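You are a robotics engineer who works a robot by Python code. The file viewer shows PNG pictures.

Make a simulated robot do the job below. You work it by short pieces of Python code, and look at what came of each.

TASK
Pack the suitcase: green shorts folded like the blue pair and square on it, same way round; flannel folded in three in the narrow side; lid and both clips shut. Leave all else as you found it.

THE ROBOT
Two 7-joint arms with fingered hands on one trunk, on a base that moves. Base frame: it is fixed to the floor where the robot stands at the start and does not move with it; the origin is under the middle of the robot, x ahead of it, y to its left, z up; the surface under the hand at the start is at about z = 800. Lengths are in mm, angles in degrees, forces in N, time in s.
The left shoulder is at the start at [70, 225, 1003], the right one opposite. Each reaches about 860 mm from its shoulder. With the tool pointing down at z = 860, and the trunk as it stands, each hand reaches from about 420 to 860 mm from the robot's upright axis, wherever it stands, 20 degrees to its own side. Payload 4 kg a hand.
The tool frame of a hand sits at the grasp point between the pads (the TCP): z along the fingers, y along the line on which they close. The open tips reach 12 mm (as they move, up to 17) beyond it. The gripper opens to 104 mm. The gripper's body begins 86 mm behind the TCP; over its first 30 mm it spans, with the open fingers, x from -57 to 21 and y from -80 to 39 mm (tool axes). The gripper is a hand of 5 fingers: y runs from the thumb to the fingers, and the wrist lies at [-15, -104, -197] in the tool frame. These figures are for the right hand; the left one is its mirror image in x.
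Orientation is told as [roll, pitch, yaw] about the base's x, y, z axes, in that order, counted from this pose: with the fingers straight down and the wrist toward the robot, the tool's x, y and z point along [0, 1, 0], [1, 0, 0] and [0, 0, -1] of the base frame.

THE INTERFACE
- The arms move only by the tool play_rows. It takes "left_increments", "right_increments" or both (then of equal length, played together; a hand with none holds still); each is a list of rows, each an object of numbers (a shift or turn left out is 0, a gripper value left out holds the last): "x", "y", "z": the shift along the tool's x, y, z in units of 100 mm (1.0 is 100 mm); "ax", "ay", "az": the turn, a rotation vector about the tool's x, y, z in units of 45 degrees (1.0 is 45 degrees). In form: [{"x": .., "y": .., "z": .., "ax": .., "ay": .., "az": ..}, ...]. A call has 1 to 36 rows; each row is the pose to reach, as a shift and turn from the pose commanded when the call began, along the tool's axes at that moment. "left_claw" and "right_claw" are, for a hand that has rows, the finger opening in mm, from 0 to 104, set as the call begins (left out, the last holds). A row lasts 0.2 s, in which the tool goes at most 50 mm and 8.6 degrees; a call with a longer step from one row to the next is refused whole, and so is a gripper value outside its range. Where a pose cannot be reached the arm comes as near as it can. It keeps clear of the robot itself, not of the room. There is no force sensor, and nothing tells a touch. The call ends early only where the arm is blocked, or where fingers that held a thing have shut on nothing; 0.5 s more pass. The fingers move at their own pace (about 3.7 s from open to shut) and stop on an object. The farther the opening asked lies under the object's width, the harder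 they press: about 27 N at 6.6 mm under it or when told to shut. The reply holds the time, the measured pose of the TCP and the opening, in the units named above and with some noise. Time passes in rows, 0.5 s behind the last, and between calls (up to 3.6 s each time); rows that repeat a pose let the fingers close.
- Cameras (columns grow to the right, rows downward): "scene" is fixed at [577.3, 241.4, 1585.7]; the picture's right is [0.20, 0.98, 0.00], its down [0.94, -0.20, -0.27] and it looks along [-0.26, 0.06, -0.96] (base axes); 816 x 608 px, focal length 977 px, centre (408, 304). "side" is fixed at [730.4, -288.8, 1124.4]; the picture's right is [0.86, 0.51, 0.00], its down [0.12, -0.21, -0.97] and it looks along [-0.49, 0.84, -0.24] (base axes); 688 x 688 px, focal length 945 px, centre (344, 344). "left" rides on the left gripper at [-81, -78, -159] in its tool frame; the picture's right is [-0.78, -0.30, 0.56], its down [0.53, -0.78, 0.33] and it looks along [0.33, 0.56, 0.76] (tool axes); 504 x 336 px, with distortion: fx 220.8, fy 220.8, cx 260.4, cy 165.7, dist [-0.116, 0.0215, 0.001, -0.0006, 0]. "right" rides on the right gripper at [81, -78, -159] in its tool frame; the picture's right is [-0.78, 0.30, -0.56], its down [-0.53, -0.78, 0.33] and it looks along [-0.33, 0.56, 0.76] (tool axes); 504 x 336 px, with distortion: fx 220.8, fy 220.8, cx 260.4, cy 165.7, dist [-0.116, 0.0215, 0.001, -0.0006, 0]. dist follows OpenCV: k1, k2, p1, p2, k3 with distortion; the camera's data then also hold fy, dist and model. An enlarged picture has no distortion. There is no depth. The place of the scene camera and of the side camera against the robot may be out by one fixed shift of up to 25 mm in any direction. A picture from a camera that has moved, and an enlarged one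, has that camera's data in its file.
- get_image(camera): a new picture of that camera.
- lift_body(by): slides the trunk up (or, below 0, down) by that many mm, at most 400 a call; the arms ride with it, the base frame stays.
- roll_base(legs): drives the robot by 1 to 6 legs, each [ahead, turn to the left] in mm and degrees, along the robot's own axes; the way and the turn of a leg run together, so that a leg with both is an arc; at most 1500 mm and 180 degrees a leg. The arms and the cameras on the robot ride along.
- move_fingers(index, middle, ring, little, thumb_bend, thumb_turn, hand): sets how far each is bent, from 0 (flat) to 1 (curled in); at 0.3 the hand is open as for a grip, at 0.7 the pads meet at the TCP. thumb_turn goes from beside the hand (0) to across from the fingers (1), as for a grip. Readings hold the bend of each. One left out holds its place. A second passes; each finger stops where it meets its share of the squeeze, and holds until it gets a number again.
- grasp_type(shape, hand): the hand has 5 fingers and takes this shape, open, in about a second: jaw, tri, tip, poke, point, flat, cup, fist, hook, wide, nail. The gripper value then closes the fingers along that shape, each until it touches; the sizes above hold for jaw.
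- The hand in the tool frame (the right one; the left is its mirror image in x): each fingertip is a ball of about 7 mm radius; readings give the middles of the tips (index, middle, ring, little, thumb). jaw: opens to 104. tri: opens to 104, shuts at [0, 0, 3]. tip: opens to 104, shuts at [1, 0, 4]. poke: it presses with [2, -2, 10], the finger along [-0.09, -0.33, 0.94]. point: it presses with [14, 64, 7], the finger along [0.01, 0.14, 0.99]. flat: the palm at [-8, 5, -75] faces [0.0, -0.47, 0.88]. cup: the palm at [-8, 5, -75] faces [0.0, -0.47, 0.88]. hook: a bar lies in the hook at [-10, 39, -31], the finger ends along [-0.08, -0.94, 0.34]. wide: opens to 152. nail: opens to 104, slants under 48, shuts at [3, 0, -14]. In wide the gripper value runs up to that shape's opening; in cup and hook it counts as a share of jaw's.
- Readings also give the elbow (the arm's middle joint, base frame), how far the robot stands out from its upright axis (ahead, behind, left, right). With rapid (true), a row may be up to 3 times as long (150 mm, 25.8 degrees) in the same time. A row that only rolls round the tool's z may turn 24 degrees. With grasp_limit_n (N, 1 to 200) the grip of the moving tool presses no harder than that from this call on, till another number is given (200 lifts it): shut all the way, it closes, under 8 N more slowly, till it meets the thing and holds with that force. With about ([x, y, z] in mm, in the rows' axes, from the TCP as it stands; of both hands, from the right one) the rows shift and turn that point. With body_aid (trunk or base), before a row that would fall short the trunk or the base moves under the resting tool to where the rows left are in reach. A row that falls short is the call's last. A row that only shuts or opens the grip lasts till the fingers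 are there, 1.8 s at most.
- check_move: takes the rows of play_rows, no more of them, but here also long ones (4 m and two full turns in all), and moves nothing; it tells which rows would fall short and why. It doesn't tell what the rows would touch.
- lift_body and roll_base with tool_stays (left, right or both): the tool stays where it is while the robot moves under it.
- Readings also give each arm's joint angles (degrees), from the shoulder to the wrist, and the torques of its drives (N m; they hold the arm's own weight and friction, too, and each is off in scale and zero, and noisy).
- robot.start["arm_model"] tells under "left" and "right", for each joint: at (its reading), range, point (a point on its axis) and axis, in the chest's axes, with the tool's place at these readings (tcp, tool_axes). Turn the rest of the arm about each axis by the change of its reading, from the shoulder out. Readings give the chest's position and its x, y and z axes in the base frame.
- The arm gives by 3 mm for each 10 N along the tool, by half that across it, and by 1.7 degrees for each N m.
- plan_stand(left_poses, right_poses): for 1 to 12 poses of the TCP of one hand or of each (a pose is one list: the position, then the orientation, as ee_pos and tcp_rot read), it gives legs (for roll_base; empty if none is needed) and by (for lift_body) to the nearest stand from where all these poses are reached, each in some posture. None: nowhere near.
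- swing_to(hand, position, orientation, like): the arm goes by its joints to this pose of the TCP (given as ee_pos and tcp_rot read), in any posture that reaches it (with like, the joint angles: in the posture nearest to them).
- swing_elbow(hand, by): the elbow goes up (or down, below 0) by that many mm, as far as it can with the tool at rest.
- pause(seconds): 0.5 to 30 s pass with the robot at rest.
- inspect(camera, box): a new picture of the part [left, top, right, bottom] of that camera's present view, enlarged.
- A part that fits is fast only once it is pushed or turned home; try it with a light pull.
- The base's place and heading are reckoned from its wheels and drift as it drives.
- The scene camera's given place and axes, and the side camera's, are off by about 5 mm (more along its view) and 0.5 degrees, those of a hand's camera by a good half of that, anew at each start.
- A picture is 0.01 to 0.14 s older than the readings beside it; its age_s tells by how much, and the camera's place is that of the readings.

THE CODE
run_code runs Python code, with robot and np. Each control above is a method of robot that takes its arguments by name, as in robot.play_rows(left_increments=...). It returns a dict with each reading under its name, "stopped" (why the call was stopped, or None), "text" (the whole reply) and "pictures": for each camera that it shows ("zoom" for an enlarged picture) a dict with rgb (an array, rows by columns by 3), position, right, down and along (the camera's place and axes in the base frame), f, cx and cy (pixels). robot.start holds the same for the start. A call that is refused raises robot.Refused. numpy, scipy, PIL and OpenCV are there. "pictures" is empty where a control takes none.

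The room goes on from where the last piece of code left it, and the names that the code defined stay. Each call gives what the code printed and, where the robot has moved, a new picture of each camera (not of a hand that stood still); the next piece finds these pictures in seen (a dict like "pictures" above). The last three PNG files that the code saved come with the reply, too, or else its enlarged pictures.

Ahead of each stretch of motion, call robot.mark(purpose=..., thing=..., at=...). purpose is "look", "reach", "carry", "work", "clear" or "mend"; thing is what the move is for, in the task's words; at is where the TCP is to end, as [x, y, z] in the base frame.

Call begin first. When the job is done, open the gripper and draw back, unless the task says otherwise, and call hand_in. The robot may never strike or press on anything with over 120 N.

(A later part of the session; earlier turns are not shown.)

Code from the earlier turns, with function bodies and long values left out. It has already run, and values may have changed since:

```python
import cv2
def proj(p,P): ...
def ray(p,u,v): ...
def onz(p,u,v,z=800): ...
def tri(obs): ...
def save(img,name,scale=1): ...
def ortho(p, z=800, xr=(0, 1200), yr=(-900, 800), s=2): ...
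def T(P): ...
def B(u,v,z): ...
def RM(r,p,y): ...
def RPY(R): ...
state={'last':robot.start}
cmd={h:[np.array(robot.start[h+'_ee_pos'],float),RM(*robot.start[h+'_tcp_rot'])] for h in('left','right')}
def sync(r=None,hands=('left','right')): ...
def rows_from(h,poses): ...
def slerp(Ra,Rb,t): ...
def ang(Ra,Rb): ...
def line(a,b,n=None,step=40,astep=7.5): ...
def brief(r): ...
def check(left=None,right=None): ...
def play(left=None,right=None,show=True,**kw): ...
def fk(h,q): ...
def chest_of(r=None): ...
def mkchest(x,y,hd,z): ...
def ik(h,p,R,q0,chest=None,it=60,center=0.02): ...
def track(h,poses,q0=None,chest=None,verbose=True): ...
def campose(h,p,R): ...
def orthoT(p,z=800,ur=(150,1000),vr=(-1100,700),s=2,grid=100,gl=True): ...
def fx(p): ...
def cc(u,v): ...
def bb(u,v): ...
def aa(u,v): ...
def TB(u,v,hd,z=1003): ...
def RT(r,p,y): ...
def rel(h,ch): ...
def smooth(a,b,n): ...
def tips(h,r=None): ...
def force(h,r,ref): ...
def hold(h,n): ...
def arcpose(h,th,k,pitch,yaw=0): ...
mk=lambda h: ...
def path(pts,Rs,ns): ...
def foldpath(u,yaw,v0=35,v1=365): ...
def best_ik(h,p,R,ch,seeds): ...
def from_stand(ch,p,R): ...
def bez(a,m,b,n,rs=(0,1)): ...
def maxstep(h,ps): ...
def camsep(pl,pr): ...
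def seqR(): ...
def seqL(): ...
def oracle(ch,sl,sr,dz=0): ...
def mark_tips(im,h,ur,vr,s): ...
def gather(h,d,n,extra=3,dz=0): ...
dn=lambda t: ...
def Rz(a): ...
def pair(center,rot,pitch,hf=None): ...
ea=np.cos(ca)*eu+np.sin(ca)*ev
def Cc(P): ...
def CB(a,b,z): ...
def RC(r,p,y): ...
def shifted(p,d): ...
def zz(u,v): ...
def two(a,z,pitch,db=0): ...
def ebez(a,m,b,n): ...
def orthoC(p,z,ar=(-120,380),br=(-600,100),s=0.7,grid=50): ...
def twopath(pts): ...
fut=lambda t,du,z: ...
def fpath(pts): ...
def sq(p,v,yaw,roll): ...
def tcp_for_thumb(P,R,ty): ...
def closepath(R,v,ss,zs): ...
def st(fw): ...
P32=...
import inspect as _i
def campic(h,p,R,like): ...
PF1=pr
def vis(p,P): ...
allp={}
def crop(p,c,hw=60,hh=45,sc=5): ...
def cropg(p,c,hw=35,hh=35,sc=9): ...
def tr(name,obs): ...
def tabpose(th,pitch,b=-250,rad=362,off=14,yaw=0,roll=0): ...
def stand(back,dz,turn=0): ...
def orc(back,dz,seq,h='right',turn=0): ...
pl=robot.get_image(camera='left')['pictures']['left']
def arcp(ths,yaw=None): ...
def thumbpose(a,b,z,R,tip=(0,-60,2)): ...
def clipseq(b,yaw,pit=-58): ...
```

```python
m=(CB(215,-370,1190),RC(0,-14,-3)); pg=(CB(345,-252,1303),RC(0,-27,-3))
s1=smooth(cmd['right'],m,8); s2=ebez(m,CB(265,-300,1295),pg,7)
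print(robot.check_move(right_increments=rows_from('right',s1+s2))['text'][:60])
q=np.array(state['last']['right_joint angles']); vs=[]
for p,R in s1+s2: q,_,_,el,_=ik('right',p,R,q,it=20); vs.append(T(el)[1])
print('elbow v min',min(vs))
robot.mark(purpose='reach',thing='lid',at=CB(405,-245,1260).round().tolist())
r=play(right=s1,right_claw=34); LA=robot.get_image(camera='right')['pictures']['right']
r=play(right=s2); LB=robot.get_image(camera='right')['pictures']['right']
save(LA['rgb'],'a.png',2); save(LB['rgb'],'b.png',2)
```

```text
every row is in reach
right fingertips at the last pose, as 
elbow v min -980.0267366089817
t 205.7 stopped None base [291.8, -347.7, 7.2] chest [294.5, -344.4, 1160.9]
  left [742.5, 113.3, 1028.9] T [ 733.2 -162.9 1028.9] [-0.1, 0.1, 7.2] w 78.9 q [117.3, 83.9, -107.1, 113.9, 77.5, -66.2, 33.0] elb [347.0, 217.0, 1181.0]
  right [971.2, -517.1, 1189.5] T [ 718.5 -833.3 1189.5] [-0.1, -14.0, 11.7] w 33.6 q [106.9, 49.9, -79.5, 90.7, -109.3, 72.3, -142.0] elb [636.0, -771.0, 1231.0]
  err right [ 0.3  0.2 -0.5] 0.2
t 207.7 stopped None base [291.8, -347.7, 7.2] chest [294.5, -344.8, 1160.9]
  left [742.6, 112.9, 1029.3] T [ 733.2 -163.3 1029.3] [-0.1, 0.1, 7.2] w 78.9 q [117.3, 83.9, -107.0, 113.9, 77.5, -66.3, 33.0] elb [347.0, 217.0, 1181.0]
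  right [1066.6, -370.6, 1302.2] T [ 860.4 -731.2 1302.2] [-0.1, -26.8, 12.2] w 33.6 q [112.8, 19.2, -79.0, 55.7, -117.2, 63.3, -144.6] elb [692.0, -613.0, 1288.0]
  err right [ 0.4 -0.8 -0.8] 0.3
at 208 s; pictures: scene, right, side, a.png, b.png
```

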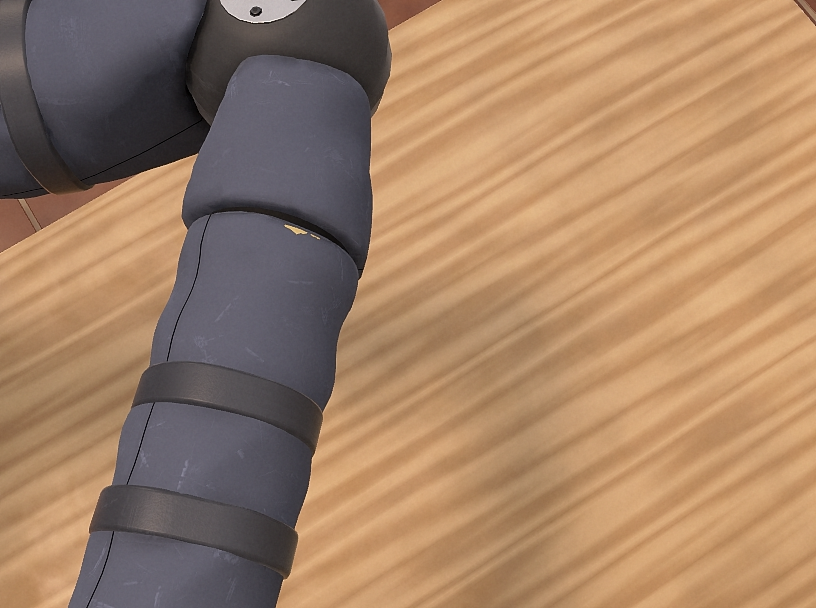

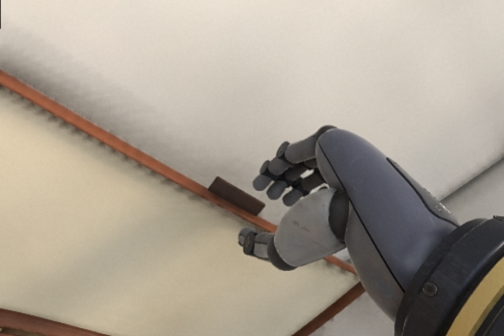

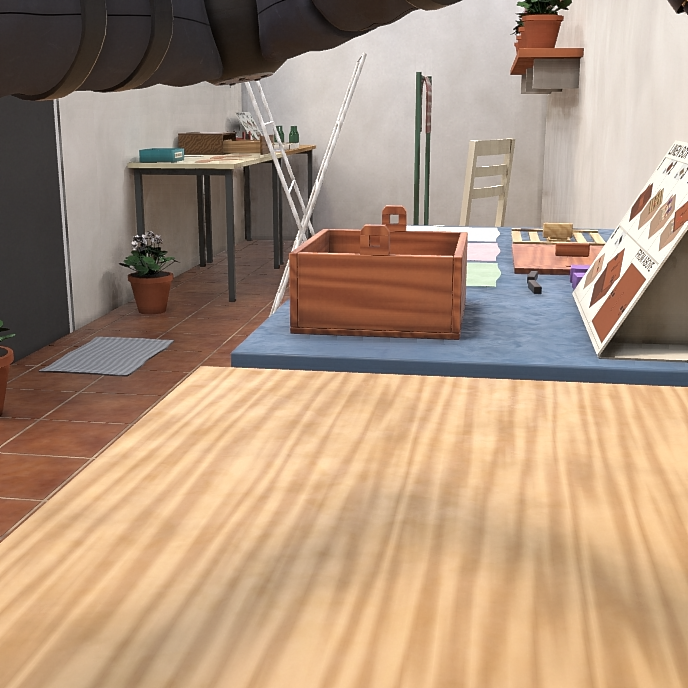

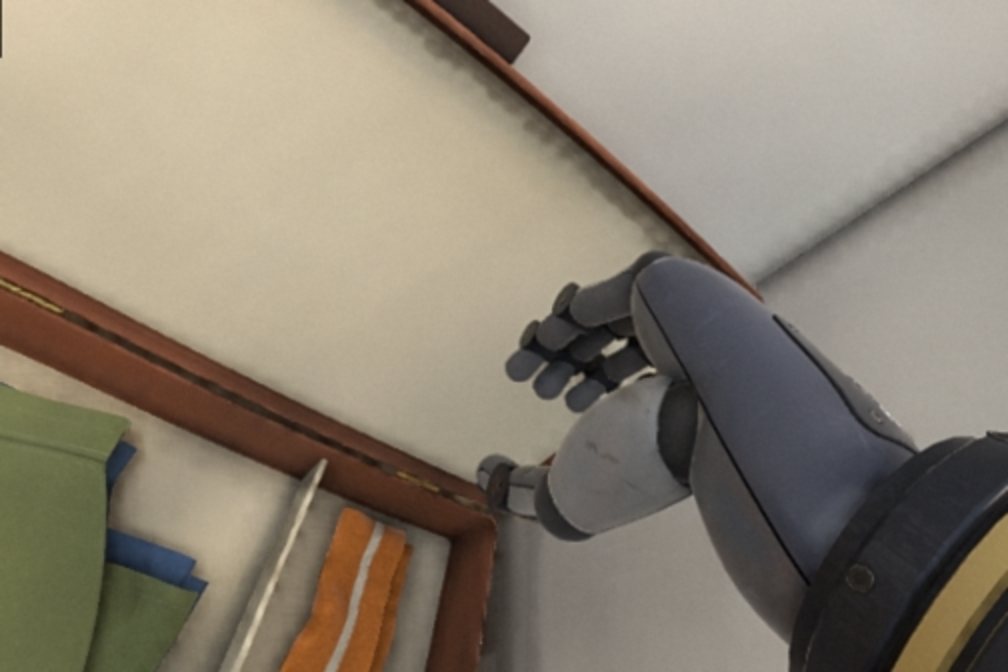

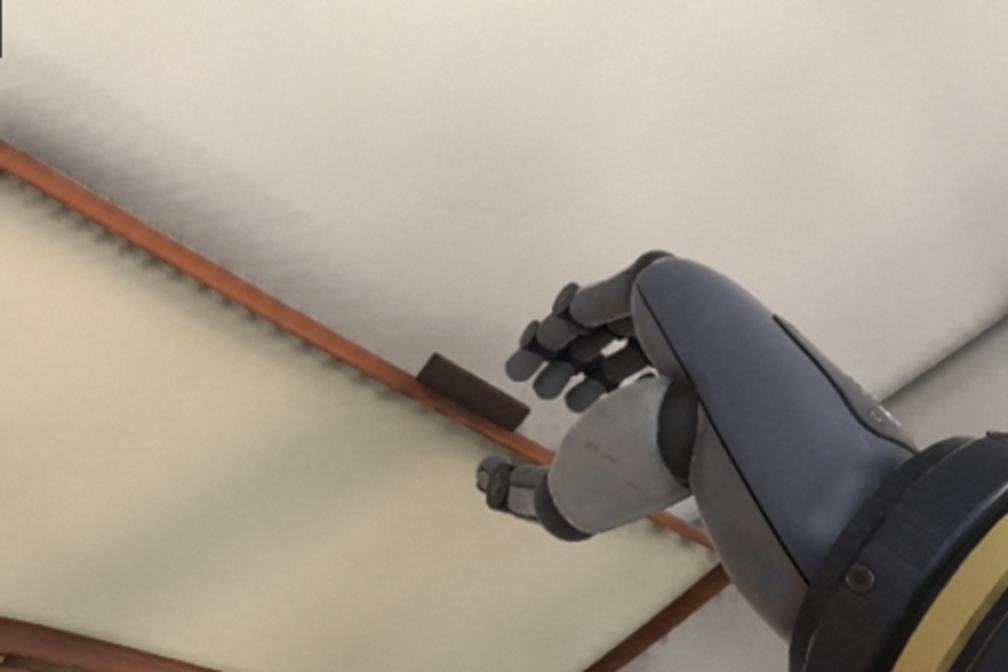

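```python
allp['LA']=LA; allp['LB']=LB; allp['PF1']=PF1; allp['P32']=P32
save(np.hstack([cropg(LA,(240,28),40,28,8),cropg(LB,(236,198),40,28,8)]),'a.png',1)
save(np.hstack([cropg(LA,(210,241),40,28,8),cropg(PF1,(265,92),40,28,8)]),'b.png',1)
save(np.hstack([cropg(P32,(338,86),40,28,8),cropg(LA,(38,150),40,28,8)]),'c.png',1)
print(state['last']['right_fingertips'])
```

```text
[[6.4, 24.7, 3.6], [-11.5, 24.8, 4.0], [-28.0, 25.5, 1.9], [-42.7, 27.4, -12.3], [-0.1, -24.5, 3.4]]
at 208 s; pictures: a.png, b.png, c.png
```

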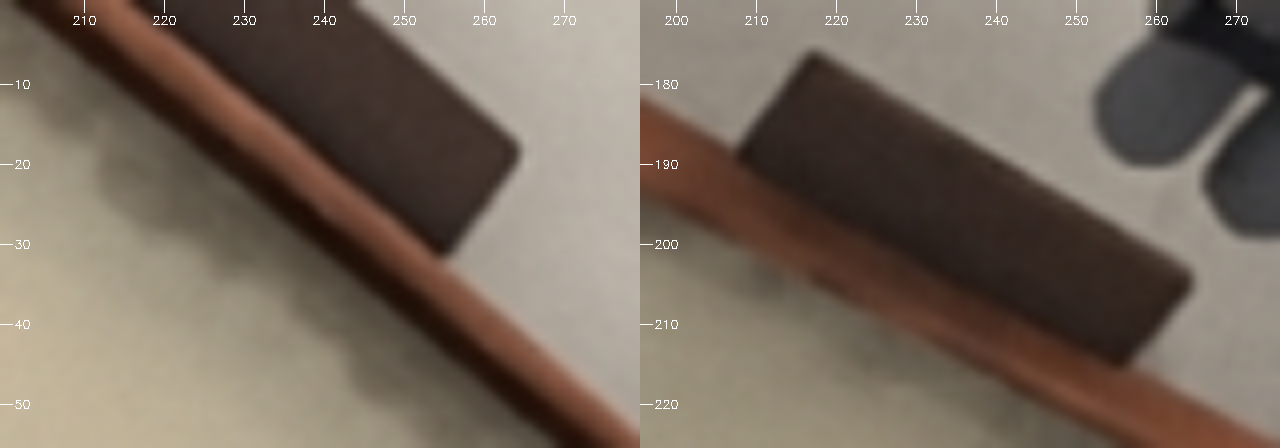

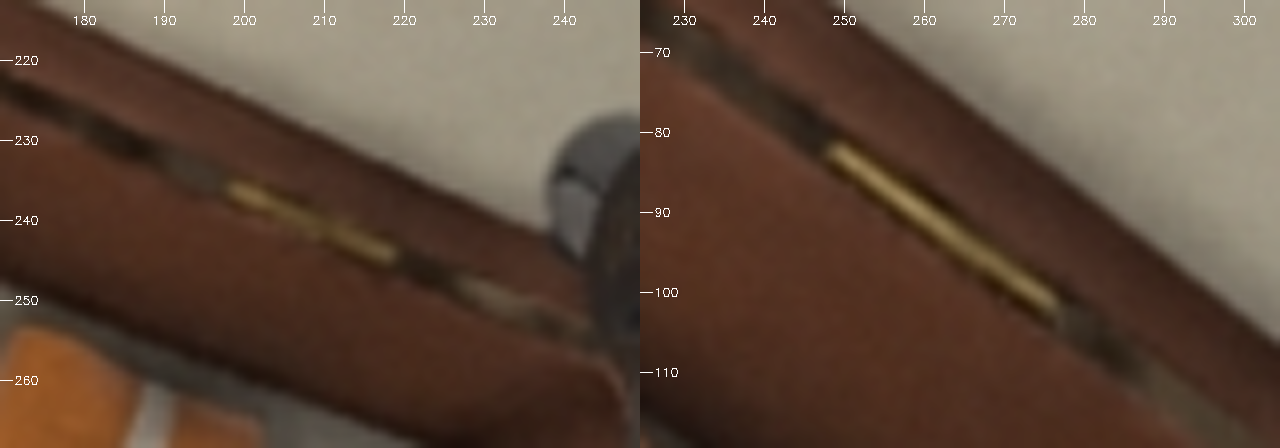

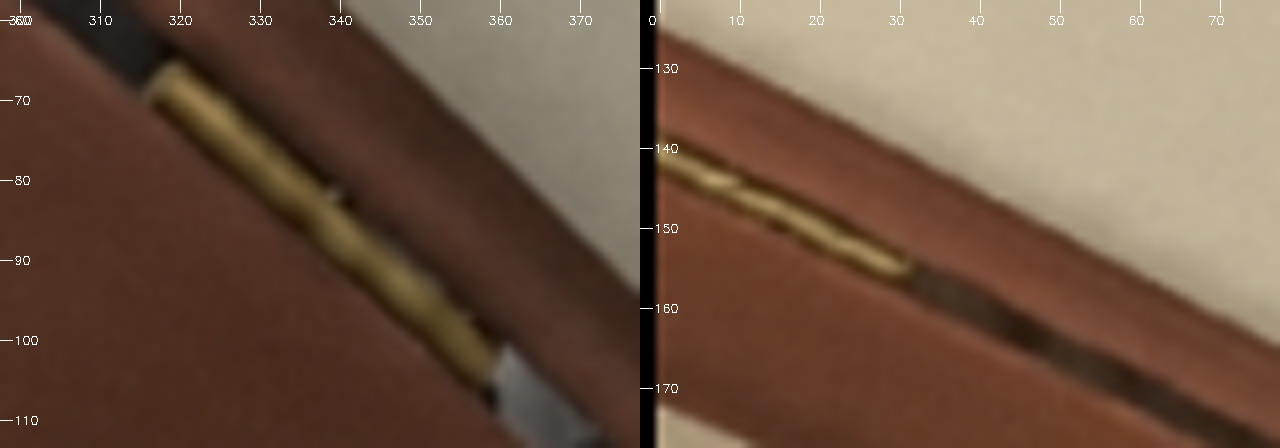

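```python
h1=tr('hingeR-left',[('LA',198,235.8),('PF1',248,82),('P32',317.5,67.3)])
h2=tr('hingeR-right',[('LA',219,244.5),('PF1',276.5,102),('P32',360,103.5)])
t1=tr('tabTR',[('LA',264.8,18.5),('LB',264.8,204.8)]); t2=tr('tabBR',[('LA',255,32),('LB',256,215.5)])
def ona(p,u,v,a):
    d=ray(p,u,v); o=np.array(p['position']); t=(a-Cc(o)[0])/(d@ea); return o+t*d
print('hingeL', Cc(onz(LA,31.5,155.3,Cc(h1)[2])).round(1))
for nm,uv,z in[('TL',(217,176.5),t1[2]),('BL',(207.5,190),t2[2])]: print(nm,Cc(onz(LB,*uv,z)).round(1))
# lid's rim edge: same line in both pictures
for z in(1245,1250,1255): print(z,Cc(onz(LB,230,209.7,z)).round(1),Cc(onz(LA,250,31.5,z)).round(1))
Hc=(Cc(h1)+Cc(h2))/2
for X in(t1,t2):
    d=Cc(X)[[0,2]]-Hc[[0,2]]; print(np.linalg.norm(d).round(1),np.degrees(np.arctan2(d[1],-d[0])).round(1))
```

```text
hingeR-left [ 306.2 -422.7  900.2] [0.3 0.6 0.4]
hingeR-right [ 306.4 -473.3  901.2] [0.2 0.5 0.3]
tabTR [ 399.1 -292.9 1268.1] [0.1 0.1]
tabBR [ 395.  -293.1 1250.1] [0.3 0.3]
hingeL [307.4 -96.2 900.2]
TL [ 400.2 -224.7 1268.1]
BL [ 394.  -224.7 1250.1]
1245 [ 388.5 -259.1 1245. ] [ 400.7 -288.  1245. ]
1250 [ 383.  -256.2 1250. ] [ 382.2 -287.7 1250. ]
1255 [ 377.5 -253.4 1255. ] [ 363.7 -287.3 1255. ]
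378.9 104.2
360.5 104.2
at 208 s; pictures: none, as the robot has not moved
```

```python
H=np.array([306.3,900.7])
def lidpose(th,rad,n,pitch,yaw,pt,b=-246):
    t=np.radians(th); d=np.array([-np.cos(t),np.sin(t)]); nn=np.array([np.sin(t),np.cos(t)]); p=H+rad*d+n*nn
    R=RC(0,pitch,yaw); return (CB(p[0],b,p[1])-R@np.array(pt,float),R)
R0=RC(0,-27,-2)
over=(CB(391,-246,1285),R0); down=(CB(391,-246,1249),R0)
seq=bez(cmd['right'],CB(385,-247,1303),over,4)+smooth(over,down,4)
pull=[lidpose(t,np.interp(t,[90,102],[376,373]),24.5,np.interp(t,[90,102],[-12,-27]),-2,(0,28.7,3.6)) for t in(102,100.5,98.5,96,93.5,91.5,90)]
print([Cc(p).round(1).tolist() for p,_ in pull])
print(robot.check_move(right_increments=rows_from('right',seq+pull))['text'][:200])
r=play(right=seq,right_claw=42); refR=r
z=robot.inspect(camera='right',box=[190,140,340,260])['pictures']['zoom']; save(z['rgb'],'a.png',2)
```

```text
[[388.4, -251.4, 1239.7], [378.4, -251.4, 1243.2], [364.9, -251.3, 1247.6], [347.9, -251.3, 1252.5], [330.8, -251.3, 1256.7], [317.0, -251.3, 1259.7], [306.7, -251.2, 1261.6]]
every row is in reach
right fingertips at the last pose, as now bent (base frame): [[1046.0, -364.0, 1273.0], [1053.0, -380.0, 1274.0], [1059.0, -395.0, 1278.0], [1060.0, -411.0, 1290.0], [1014.0, -38
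t 210.0 stopped None base [291.8, -347.7, 7.2] chest [294.6, -344.5, 1160.9]
  left [742.6, 113.2, 1029.1] T [ 733.3 -163.  1029.1] [-0.1, 0.1, 7.2] w 78.9 q [117.3, 83.9, -107.0, 113.9, 77.5, -66.3, 33.0] elb [347.0, 217.0, 1181.0]
  right [1109.8, -352.4, 1248.6] T [ 907.3 -729.9 1248.6] [0.1, -27.0, 13.0] w 40.3 q [107.5, 14.1, -80.4, 46.2, -118.0, 54.9, -147.6] elb [705.0, -583.0, 1262.0]
  err right [ 0.7 -0.2 -0.4] 29.9
at 210 s; pictures: scene, right, side, a.png
```

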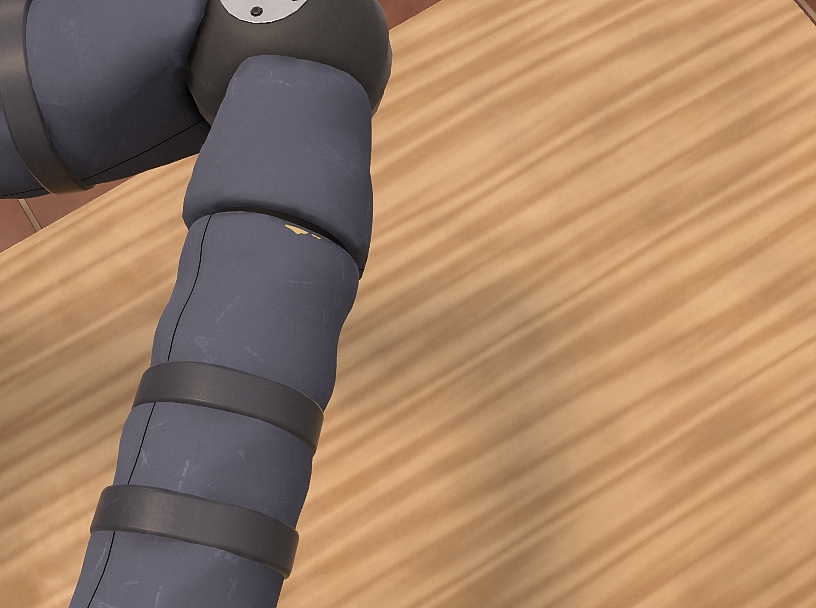

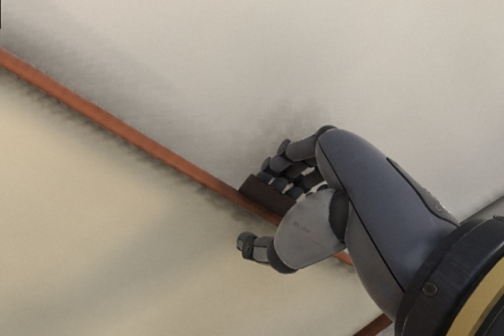

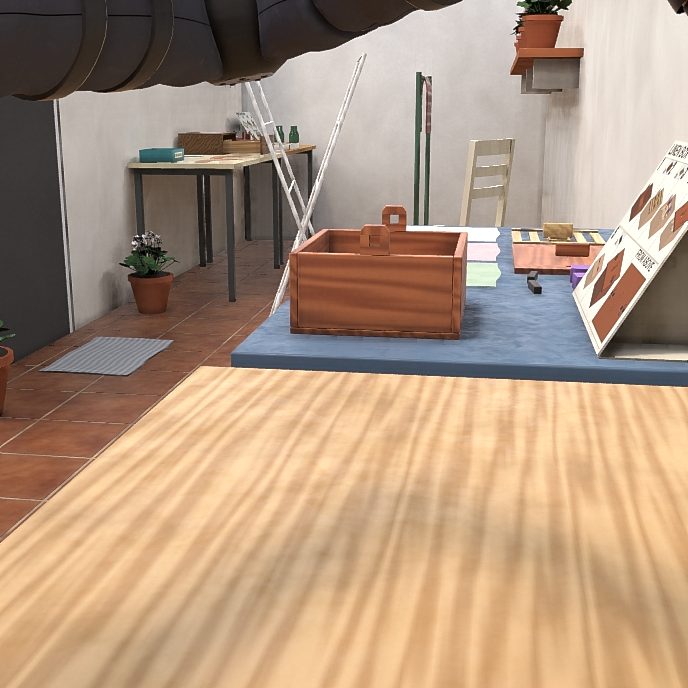

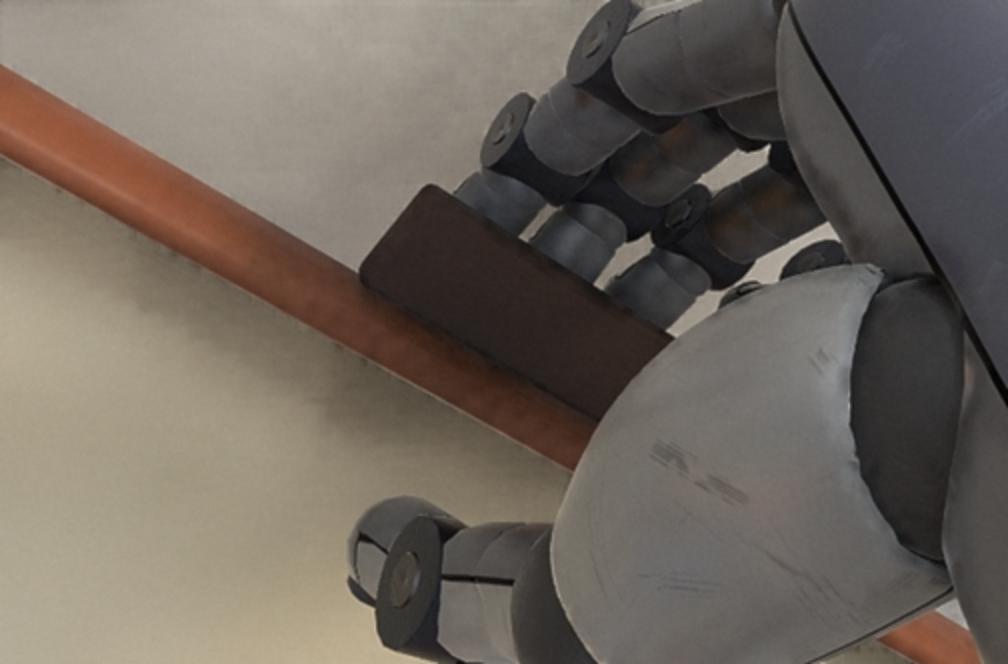

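```python
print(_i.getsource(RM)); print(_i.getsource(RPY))
R0=np.array([[0,1,0],[1,0,0],[0,0,-1.]]).T
print(ang(RM(*state['last']['right_tcp_rot']),cmd['right'][1]), ang(RC(0,-27,-2),cmd['right'][1]))
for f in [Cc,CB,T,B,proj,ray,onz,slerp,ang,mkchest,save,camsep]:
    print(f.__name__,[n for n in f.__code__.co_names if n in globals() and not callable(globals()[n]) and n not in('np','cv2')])
pull=[lidpose(t,np.interp(t,[90,102],[376,373]),24.5,np.interp(t,[90,102],[-12,-27]),-2,(0,28,3.6)) for t in(102,100.5,98.5,96,93.5,91.5,90)]
print([Cc(p).round(1).tolist() for p,_ in pull])
print(robot.check_move(right_increments=rows_from('right',pull))['text'][:200])
```

```text
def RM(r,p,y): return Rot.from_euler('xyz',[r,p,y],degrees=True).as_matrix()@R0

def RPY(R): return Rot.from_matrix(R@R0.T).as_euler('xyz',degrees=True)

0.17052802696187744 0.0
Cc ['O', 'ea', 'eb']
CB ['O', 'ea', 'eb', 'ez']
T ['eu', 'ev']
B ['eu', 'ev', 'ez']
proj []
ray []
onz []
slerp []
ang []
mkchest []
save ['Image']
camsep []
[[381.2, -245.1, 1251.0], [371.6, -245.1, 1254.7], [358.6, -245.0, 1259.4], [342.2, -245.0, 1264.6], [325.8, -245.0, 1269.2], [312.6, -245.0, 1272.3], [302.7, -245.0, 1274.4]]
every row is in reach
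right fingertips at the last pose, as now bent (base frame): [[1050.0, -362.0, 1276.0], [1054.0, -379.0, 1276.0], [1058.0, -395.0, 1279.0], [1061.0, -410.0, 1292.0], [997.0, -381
at 210 s; pictures: scene, side
```

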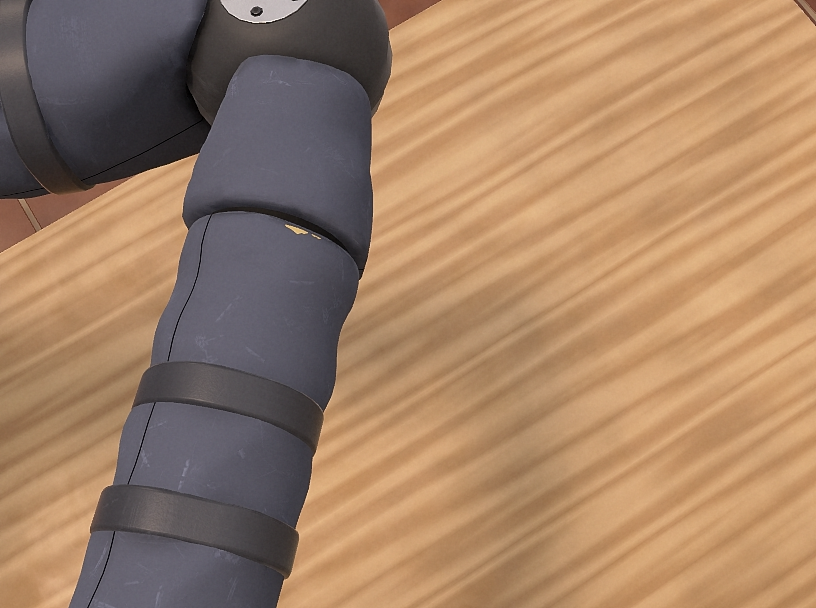

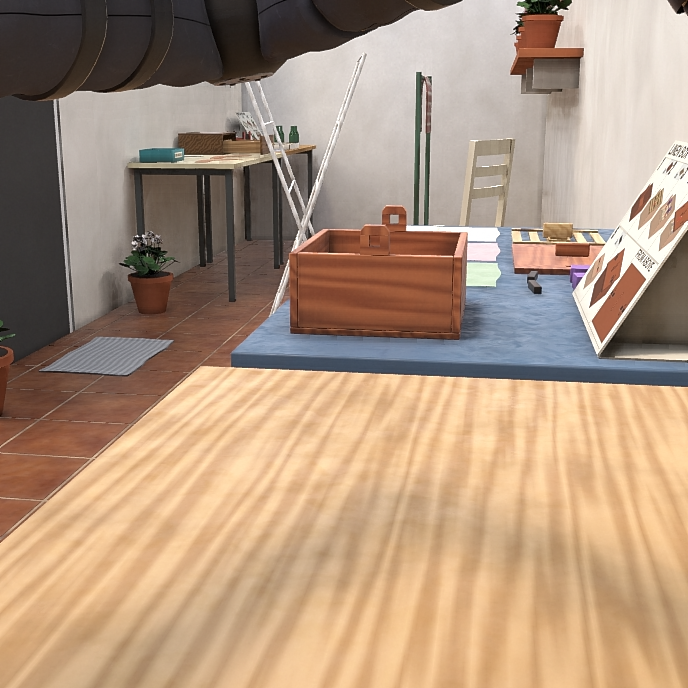

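```python
pull=[lidpose(t,np.interp(t,[90,102],[375.5,371]),24.5,np.interp(t,[90,102],[-10,-27]),-2,(0,28,3.6)) for t in(102,100.5,98.5,96,93.5,91.5,90)]
t=robot.check_move(right_increments=rows_from('right',pull))['text']; print(t[:100])
if t.startswith('every'):
    robot.mark(purpose='work',thing='lid',at=pull[-1][0].round().tolist())
    r=play(right=pull); print('F',force('right',r,refR), r['right_fingertips'])
    z=robot.inspect(camera='right',box=[190,140,340,260])['pictures']['zoom']; save(z['rgb'],'a.png',2)
    LC=robot.get_image(camera='right')['pictures']['right']
```

```text
every row is in reach
right fingertips at the last pose, as now bent (base frame): [[1050.0, -362.0,
t 212.0 stopped None base [291.8, -347.7, 7.2] chest [295.0, -344.4, 1160.9]
  left [743.0, 113.3, 1028.9] T [ 733.7 -163.1 1028.9] [-0.1, 0.1, 7.2] w 78.9 q [117.3, 83.9, -107.0, 113.9, 77.5, -66.3, 33.0] elb [347.0, 217.0, 1181.0]
  right [1024.0, -373.8, 1275.2] T [ 819.5 -718.8 1275.2] [-0.1, -10.2, 13.2] w 42.3 q [114.5, 16.5, -78.1, 50.6, -106.2, 77.8, -151.4] elb [690.0, -599.0, 1298.0]
  err right [0.6 0.2 0.3] 0.4
F [2.3 0.2 3. ] [[6.2, 28.0, 4.2], [-10.9, 28.7, 4.1], [-28.5, 27.2, -0.1], [-42.1, 31.1, -12.6], [-0.4, -28.1, 2.6]]
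at 212 s; pictures: scene, right, side, a.png
```

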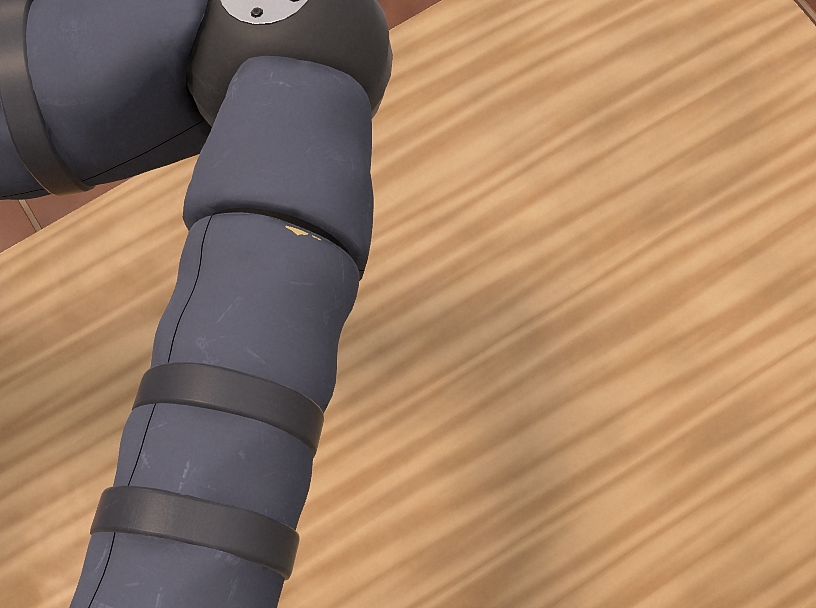

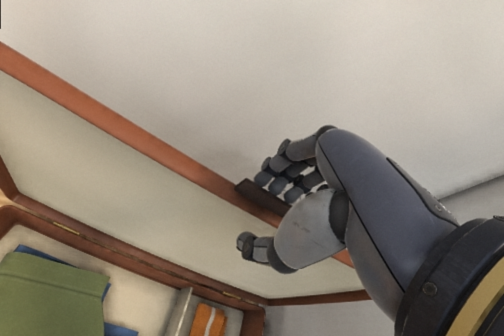

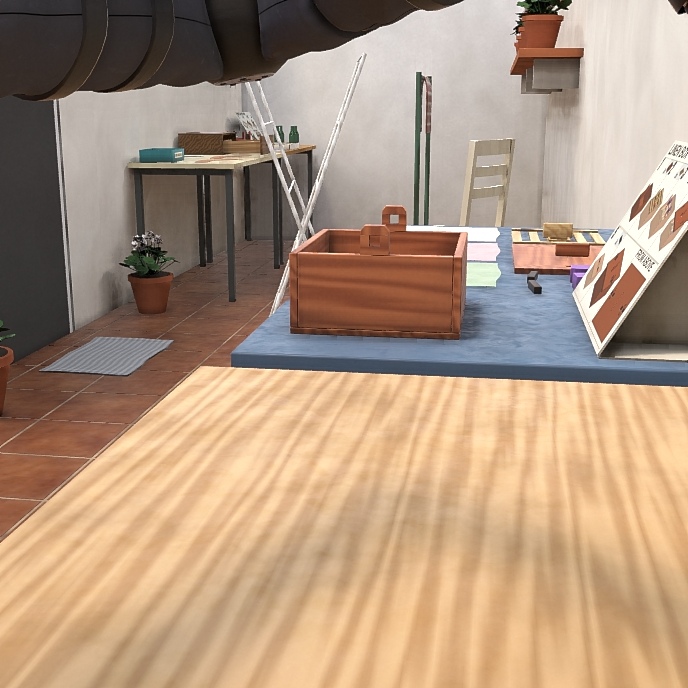

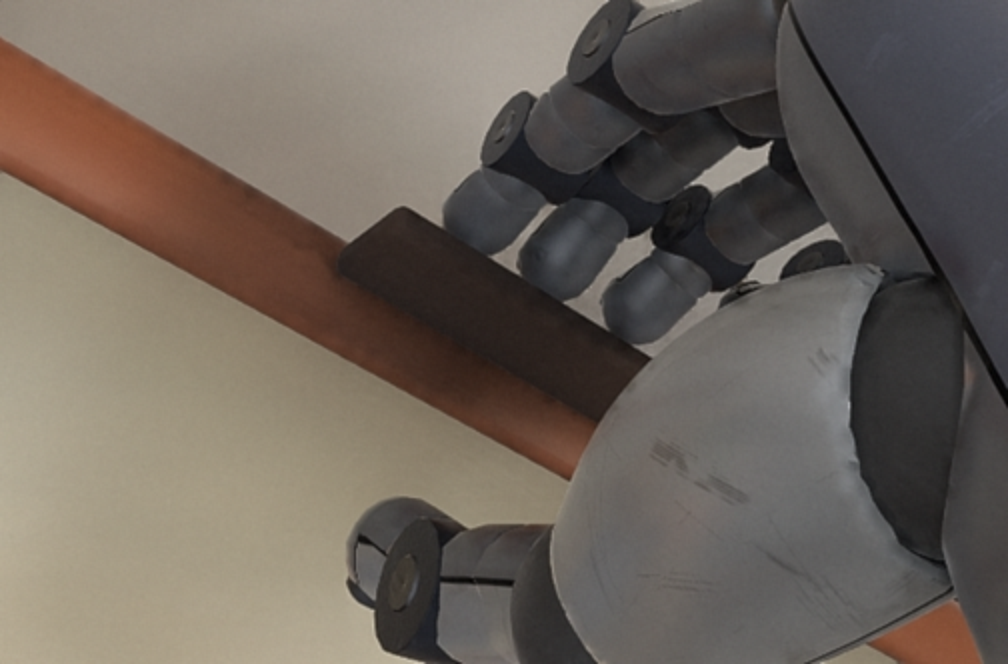

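```python
def lidpt(th,rad,n,b):
    t=np.radians(th); p=H+rad*np.array([-np.cos(t),np.sin(t)])+n*np.array([np.sin(t),np.cos(t)]); return CB(p[0],b,p[1])
im=np.ascontiguousarray(z['rgb']).copy(); im=cv2.resize(im,None,fx=2,fy=2,interpolation=cv2.INTER_CUBIC)
def dot(im,p,P,col,sc=2): u,v=proj(p,P)*sc+(sc-1)/2; cv2.circle(im,(int(u),int(v)),3,col,-1)
for th,col in((90,(0,255,0)),(89,(255,255,0))):
  for rad,n in[(379,14),(360.3,14),(357.6,2)]:
    for b in(-224.7,-260): dot(im,z,lidpt(th,rad,n,b),col)
for P in tips('right'): dot(im,z,B(*P),(255,0,0))
save(im,'a.png',1)
for P in tips('right'):
    d=Cc(B(*P))[[0,2]]-H; print(np.linalg.norm(d).round(1),Cc(B(*P)).round(1))
X,res=tri([(z,200.8,103),(LB,217,176.5)]) ; 
print(Cc(onz(z,200.8,103,900.7+379)).round(1),Cc(onz(z,169,135,900.7+360.3)).round(1))
```

```text
376.2 [ 331.7 -239.7 1276. ]
376.4 [ 331.9 -256.8 1276.3]
380.2 [ 329.1 -274.3 1280.2]
393.2 [ 330.3 -287.9 1293.2]
368.2 [ 276.  -244.6 1267.7]
[ 320.9 -225.5 1279.7] [ 317.3 -225.9 1261. ]
at 212 s; pictures: a.png
```

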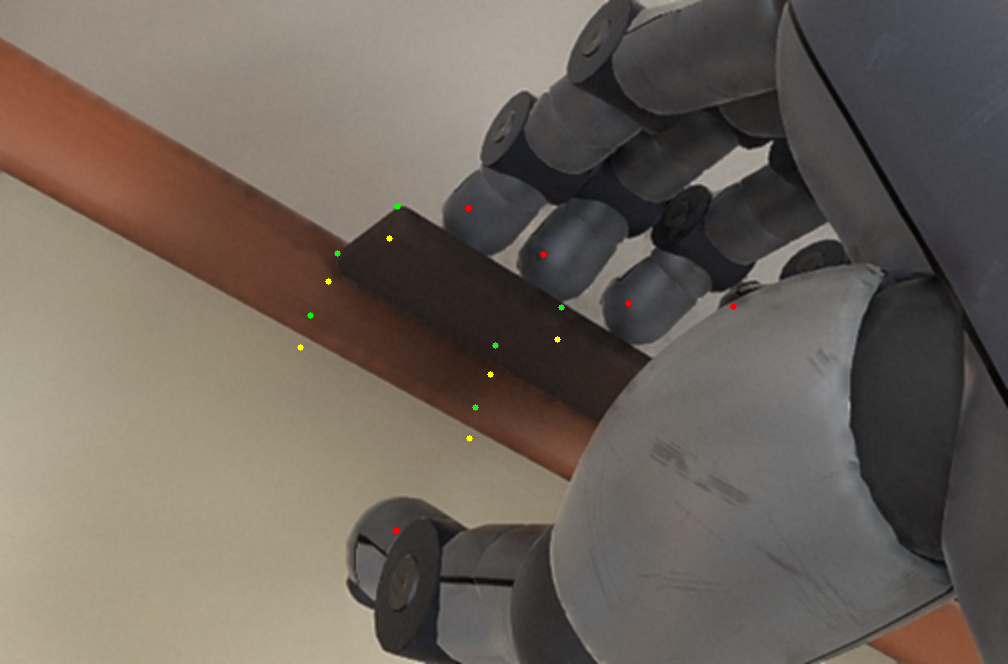

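```python
a=tuple(cmd['right']); b=(a[0]-np.array([0,0,2.]),a[1])
seq=line(a,b,n=3)+[b]*4
r=play(right=seq,right_claw=0); print('F',force('right',r,refR), r['right_fingertips'])
for P in tips('right'):
    d=Cc(B(*P))[[0,2]]-H; print(np.linalg.norm(d).round(1),Cc(B(*P)).round(1))
z=robot.inspect(camera='right',box=[190,140,340,260])['pictures']['zoom']; save(z['rgb'],'a.png',2)
```

```text
t 216.1 stopped None base [291.8, -347.7, 7.2] chest [294.4, -344.3, 1160.9]
  left [742.4, 113.5, 1029.0] T [ 733.2 -162.7 1029. ] [-0.2, 0.1, 7.2] w 78.9 q [117.3, 83.9, -107.1, 113.9, 77.5, -66.2, 33.0] elb [347.0, 217.0, 1181.0]
  right [1023.9, -374.1, 1274.0] T [ 819.3 -719.  1274. ] [0.0, -10.0, 13.3] w 12.2 q [114.3, 16.6, -78.1, 50.5, -106.0, 77.8, -151.6] elb [690.0, -599.0, 1297.0]
  err right [ 0.5 -0.1  1.1] 0.4
F [1.2 1.1 5.4] [[5.4, 18.2, 2.7], [-10.6, 20.1, 2.5], [-27.2, 19.9, -0.1], [-43.3, 19.0, -12.4], [1.3, 4.0, -0.3]]
374.1 [ 321.6 -240.4 1274.5]
374.7 [ 323.  -256.4 1275. ]
377.2 [ 321.9 -273.  1277.6]
389.0 [ 318.4 -289.  1289.5]
374.3 [ 307.  -244.1 1275. ]
at 216 s; pictures: scene, right, side, a.png
```

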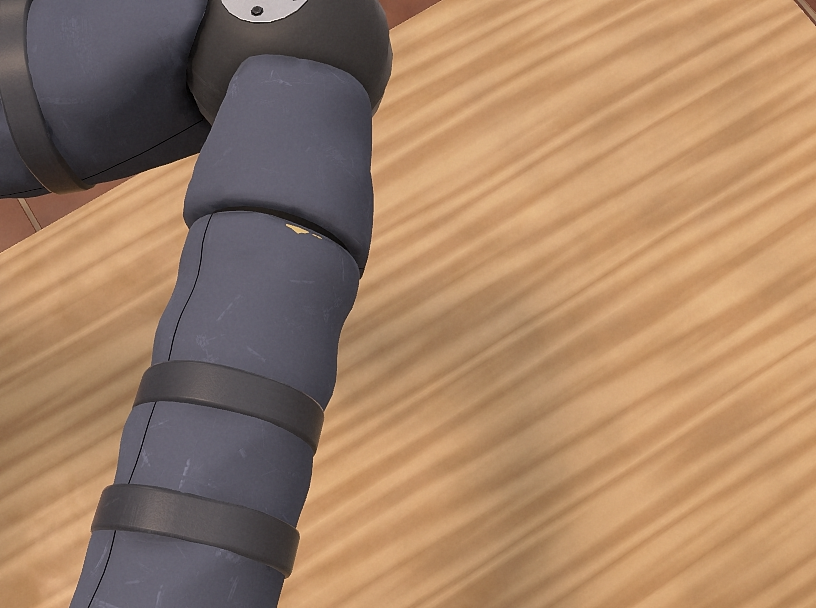

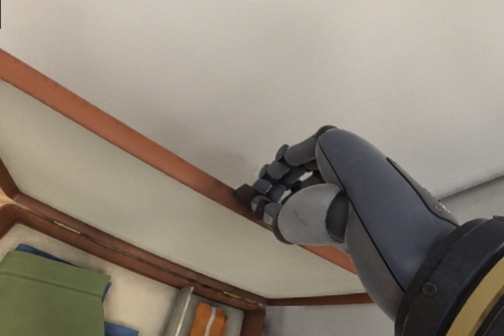

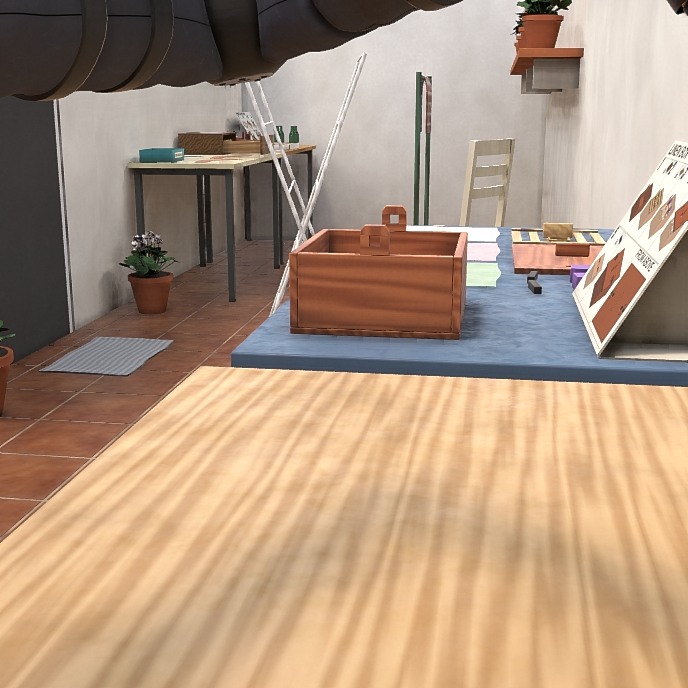

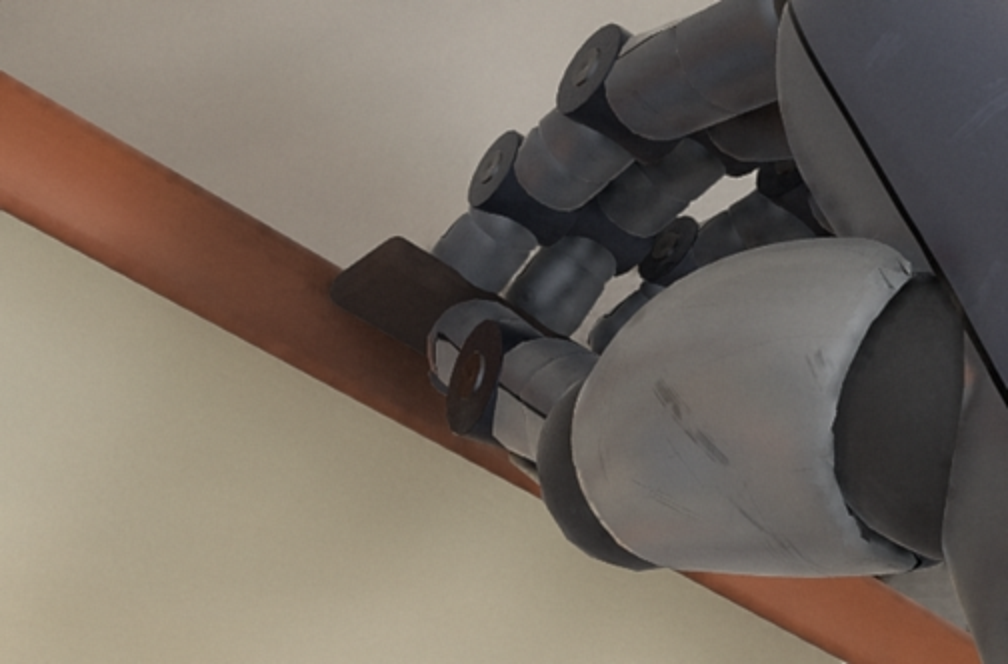

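```python
PT=(0,11.5,1.2)
def arc2(ths,rad=369.5):
    return [lidpose(t,np.interp(t,[80,89.1],[rad,373.2]),14,np.interp(t,[0,20,40,58,89.1],[-64,-61,-50,-35,-10]),np.interp(t,[0,58,89.1],[6,0,-2]),PT,b=-245.5) for t in ths]
print(Cc(arc2([89.1])[0][0]),Cc(cmd['right'][0]))
s=np.linspace(0,1,11)[1:]; s=0.4*s+0.6*(3*s*s-2*s**3)
seq=arc2(89.1-s*(89.1-58))
t=robot.check_move(right_increments=rows_from('right',seq))['text']; print(t[:100])
for back in (270,290): print(back,orc(back,0,arc2([58,50,40,30,20,10,0]))[:200])
q=np.array(state['last']['right_joint angles']); vs=[]
for p,R in seq: q,_,_,el,_=ik('right',p,R,q,it=20); vs.append(T(el)[1])
print('elbow v min',min(vs),q)
if t.startswith('every') and min(vs)>-1012:
    robot.mark(purpose='work',thing='lid',at=seq[-1][0].round().tolist())
    r=play(right=seq); print('F',force('right',r,refR), r['right_fingertips'])
    for P in tips('right'):
        d=Cc(B(*P))[[0,2]]-H; print(np.linalg.norm(d).round(1),Cc(B(*P)).round(1))
    z=robot.inspect(camera='right',box=[190,140,340,260])['pictures']['zoom']; save(z['rgb'],'a.png',2)
```

```text
[ 302.9 -245.1 1273.3] [ 302.6 -245.  1272.9]
every row is in reach
right fingertips at the last pose, as now bent (base frame): [[855.0, -415.0, 
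270 right hand would fall short: row 3, 4, 5, 6, 7 (row 3: joint 5 at its end ; short by 11.0 mm and 2.0 
290 right hand would fall short: row 3, 4, 5, 6, 7 (row 3: joint 5 at its end ; short by 10.0 mm and 1.0 
elbow v min -955.8111060500363 [ 119.1   54.2  -88.5  129.1 -129.1   73.3 -104.8]
t 218.6 stopped None base [291.8, -347.7, 7.2] chest [293.6, -344.3, 1160.9]
  left [741.8, 113.4, 1029.5] T [ 732.6 -162.5 1029.5] [-0.2, 0.0, 7.2] w 78.9 q [117.3, 83.9, -107.0, 113.8, 77.5, -66.3, 33.0] elb [347.0, 217.0, 1181.0]
  right [837.6, -423.4, 1217.8] T [ 627.8 -697.6 1217.8] [-0.2, -35.1, 15.3] w 12.2 q [109.3, 53.6, -77.1, 129.2, -130.2, 78.1, -109.3] elb [619.0, -787.0, 1235.0]
  err right [-2.  -0.   1.9] 0.3
F [-18.2  -0.2  12.8] [[6.1, 18.7, 4.2], [-11.3, 18.9, 3.4], [-27.2, 18.6, -0.1], [-43.3, 19.0, -12.4], [1.8, 2.9, 0.0]]
370.2 [ 128.  -238.8 1225.1]
371.0 [ 127.8 -256.2 1225.9]
374.4 [ 125.7 -272.1 1228.7]
386.7 [ 119.  -288.2 1239. ]
372.9 [ 112.7 -243.2 1219.5]
at 219 s; pictures: scene, right, side, a.png
```

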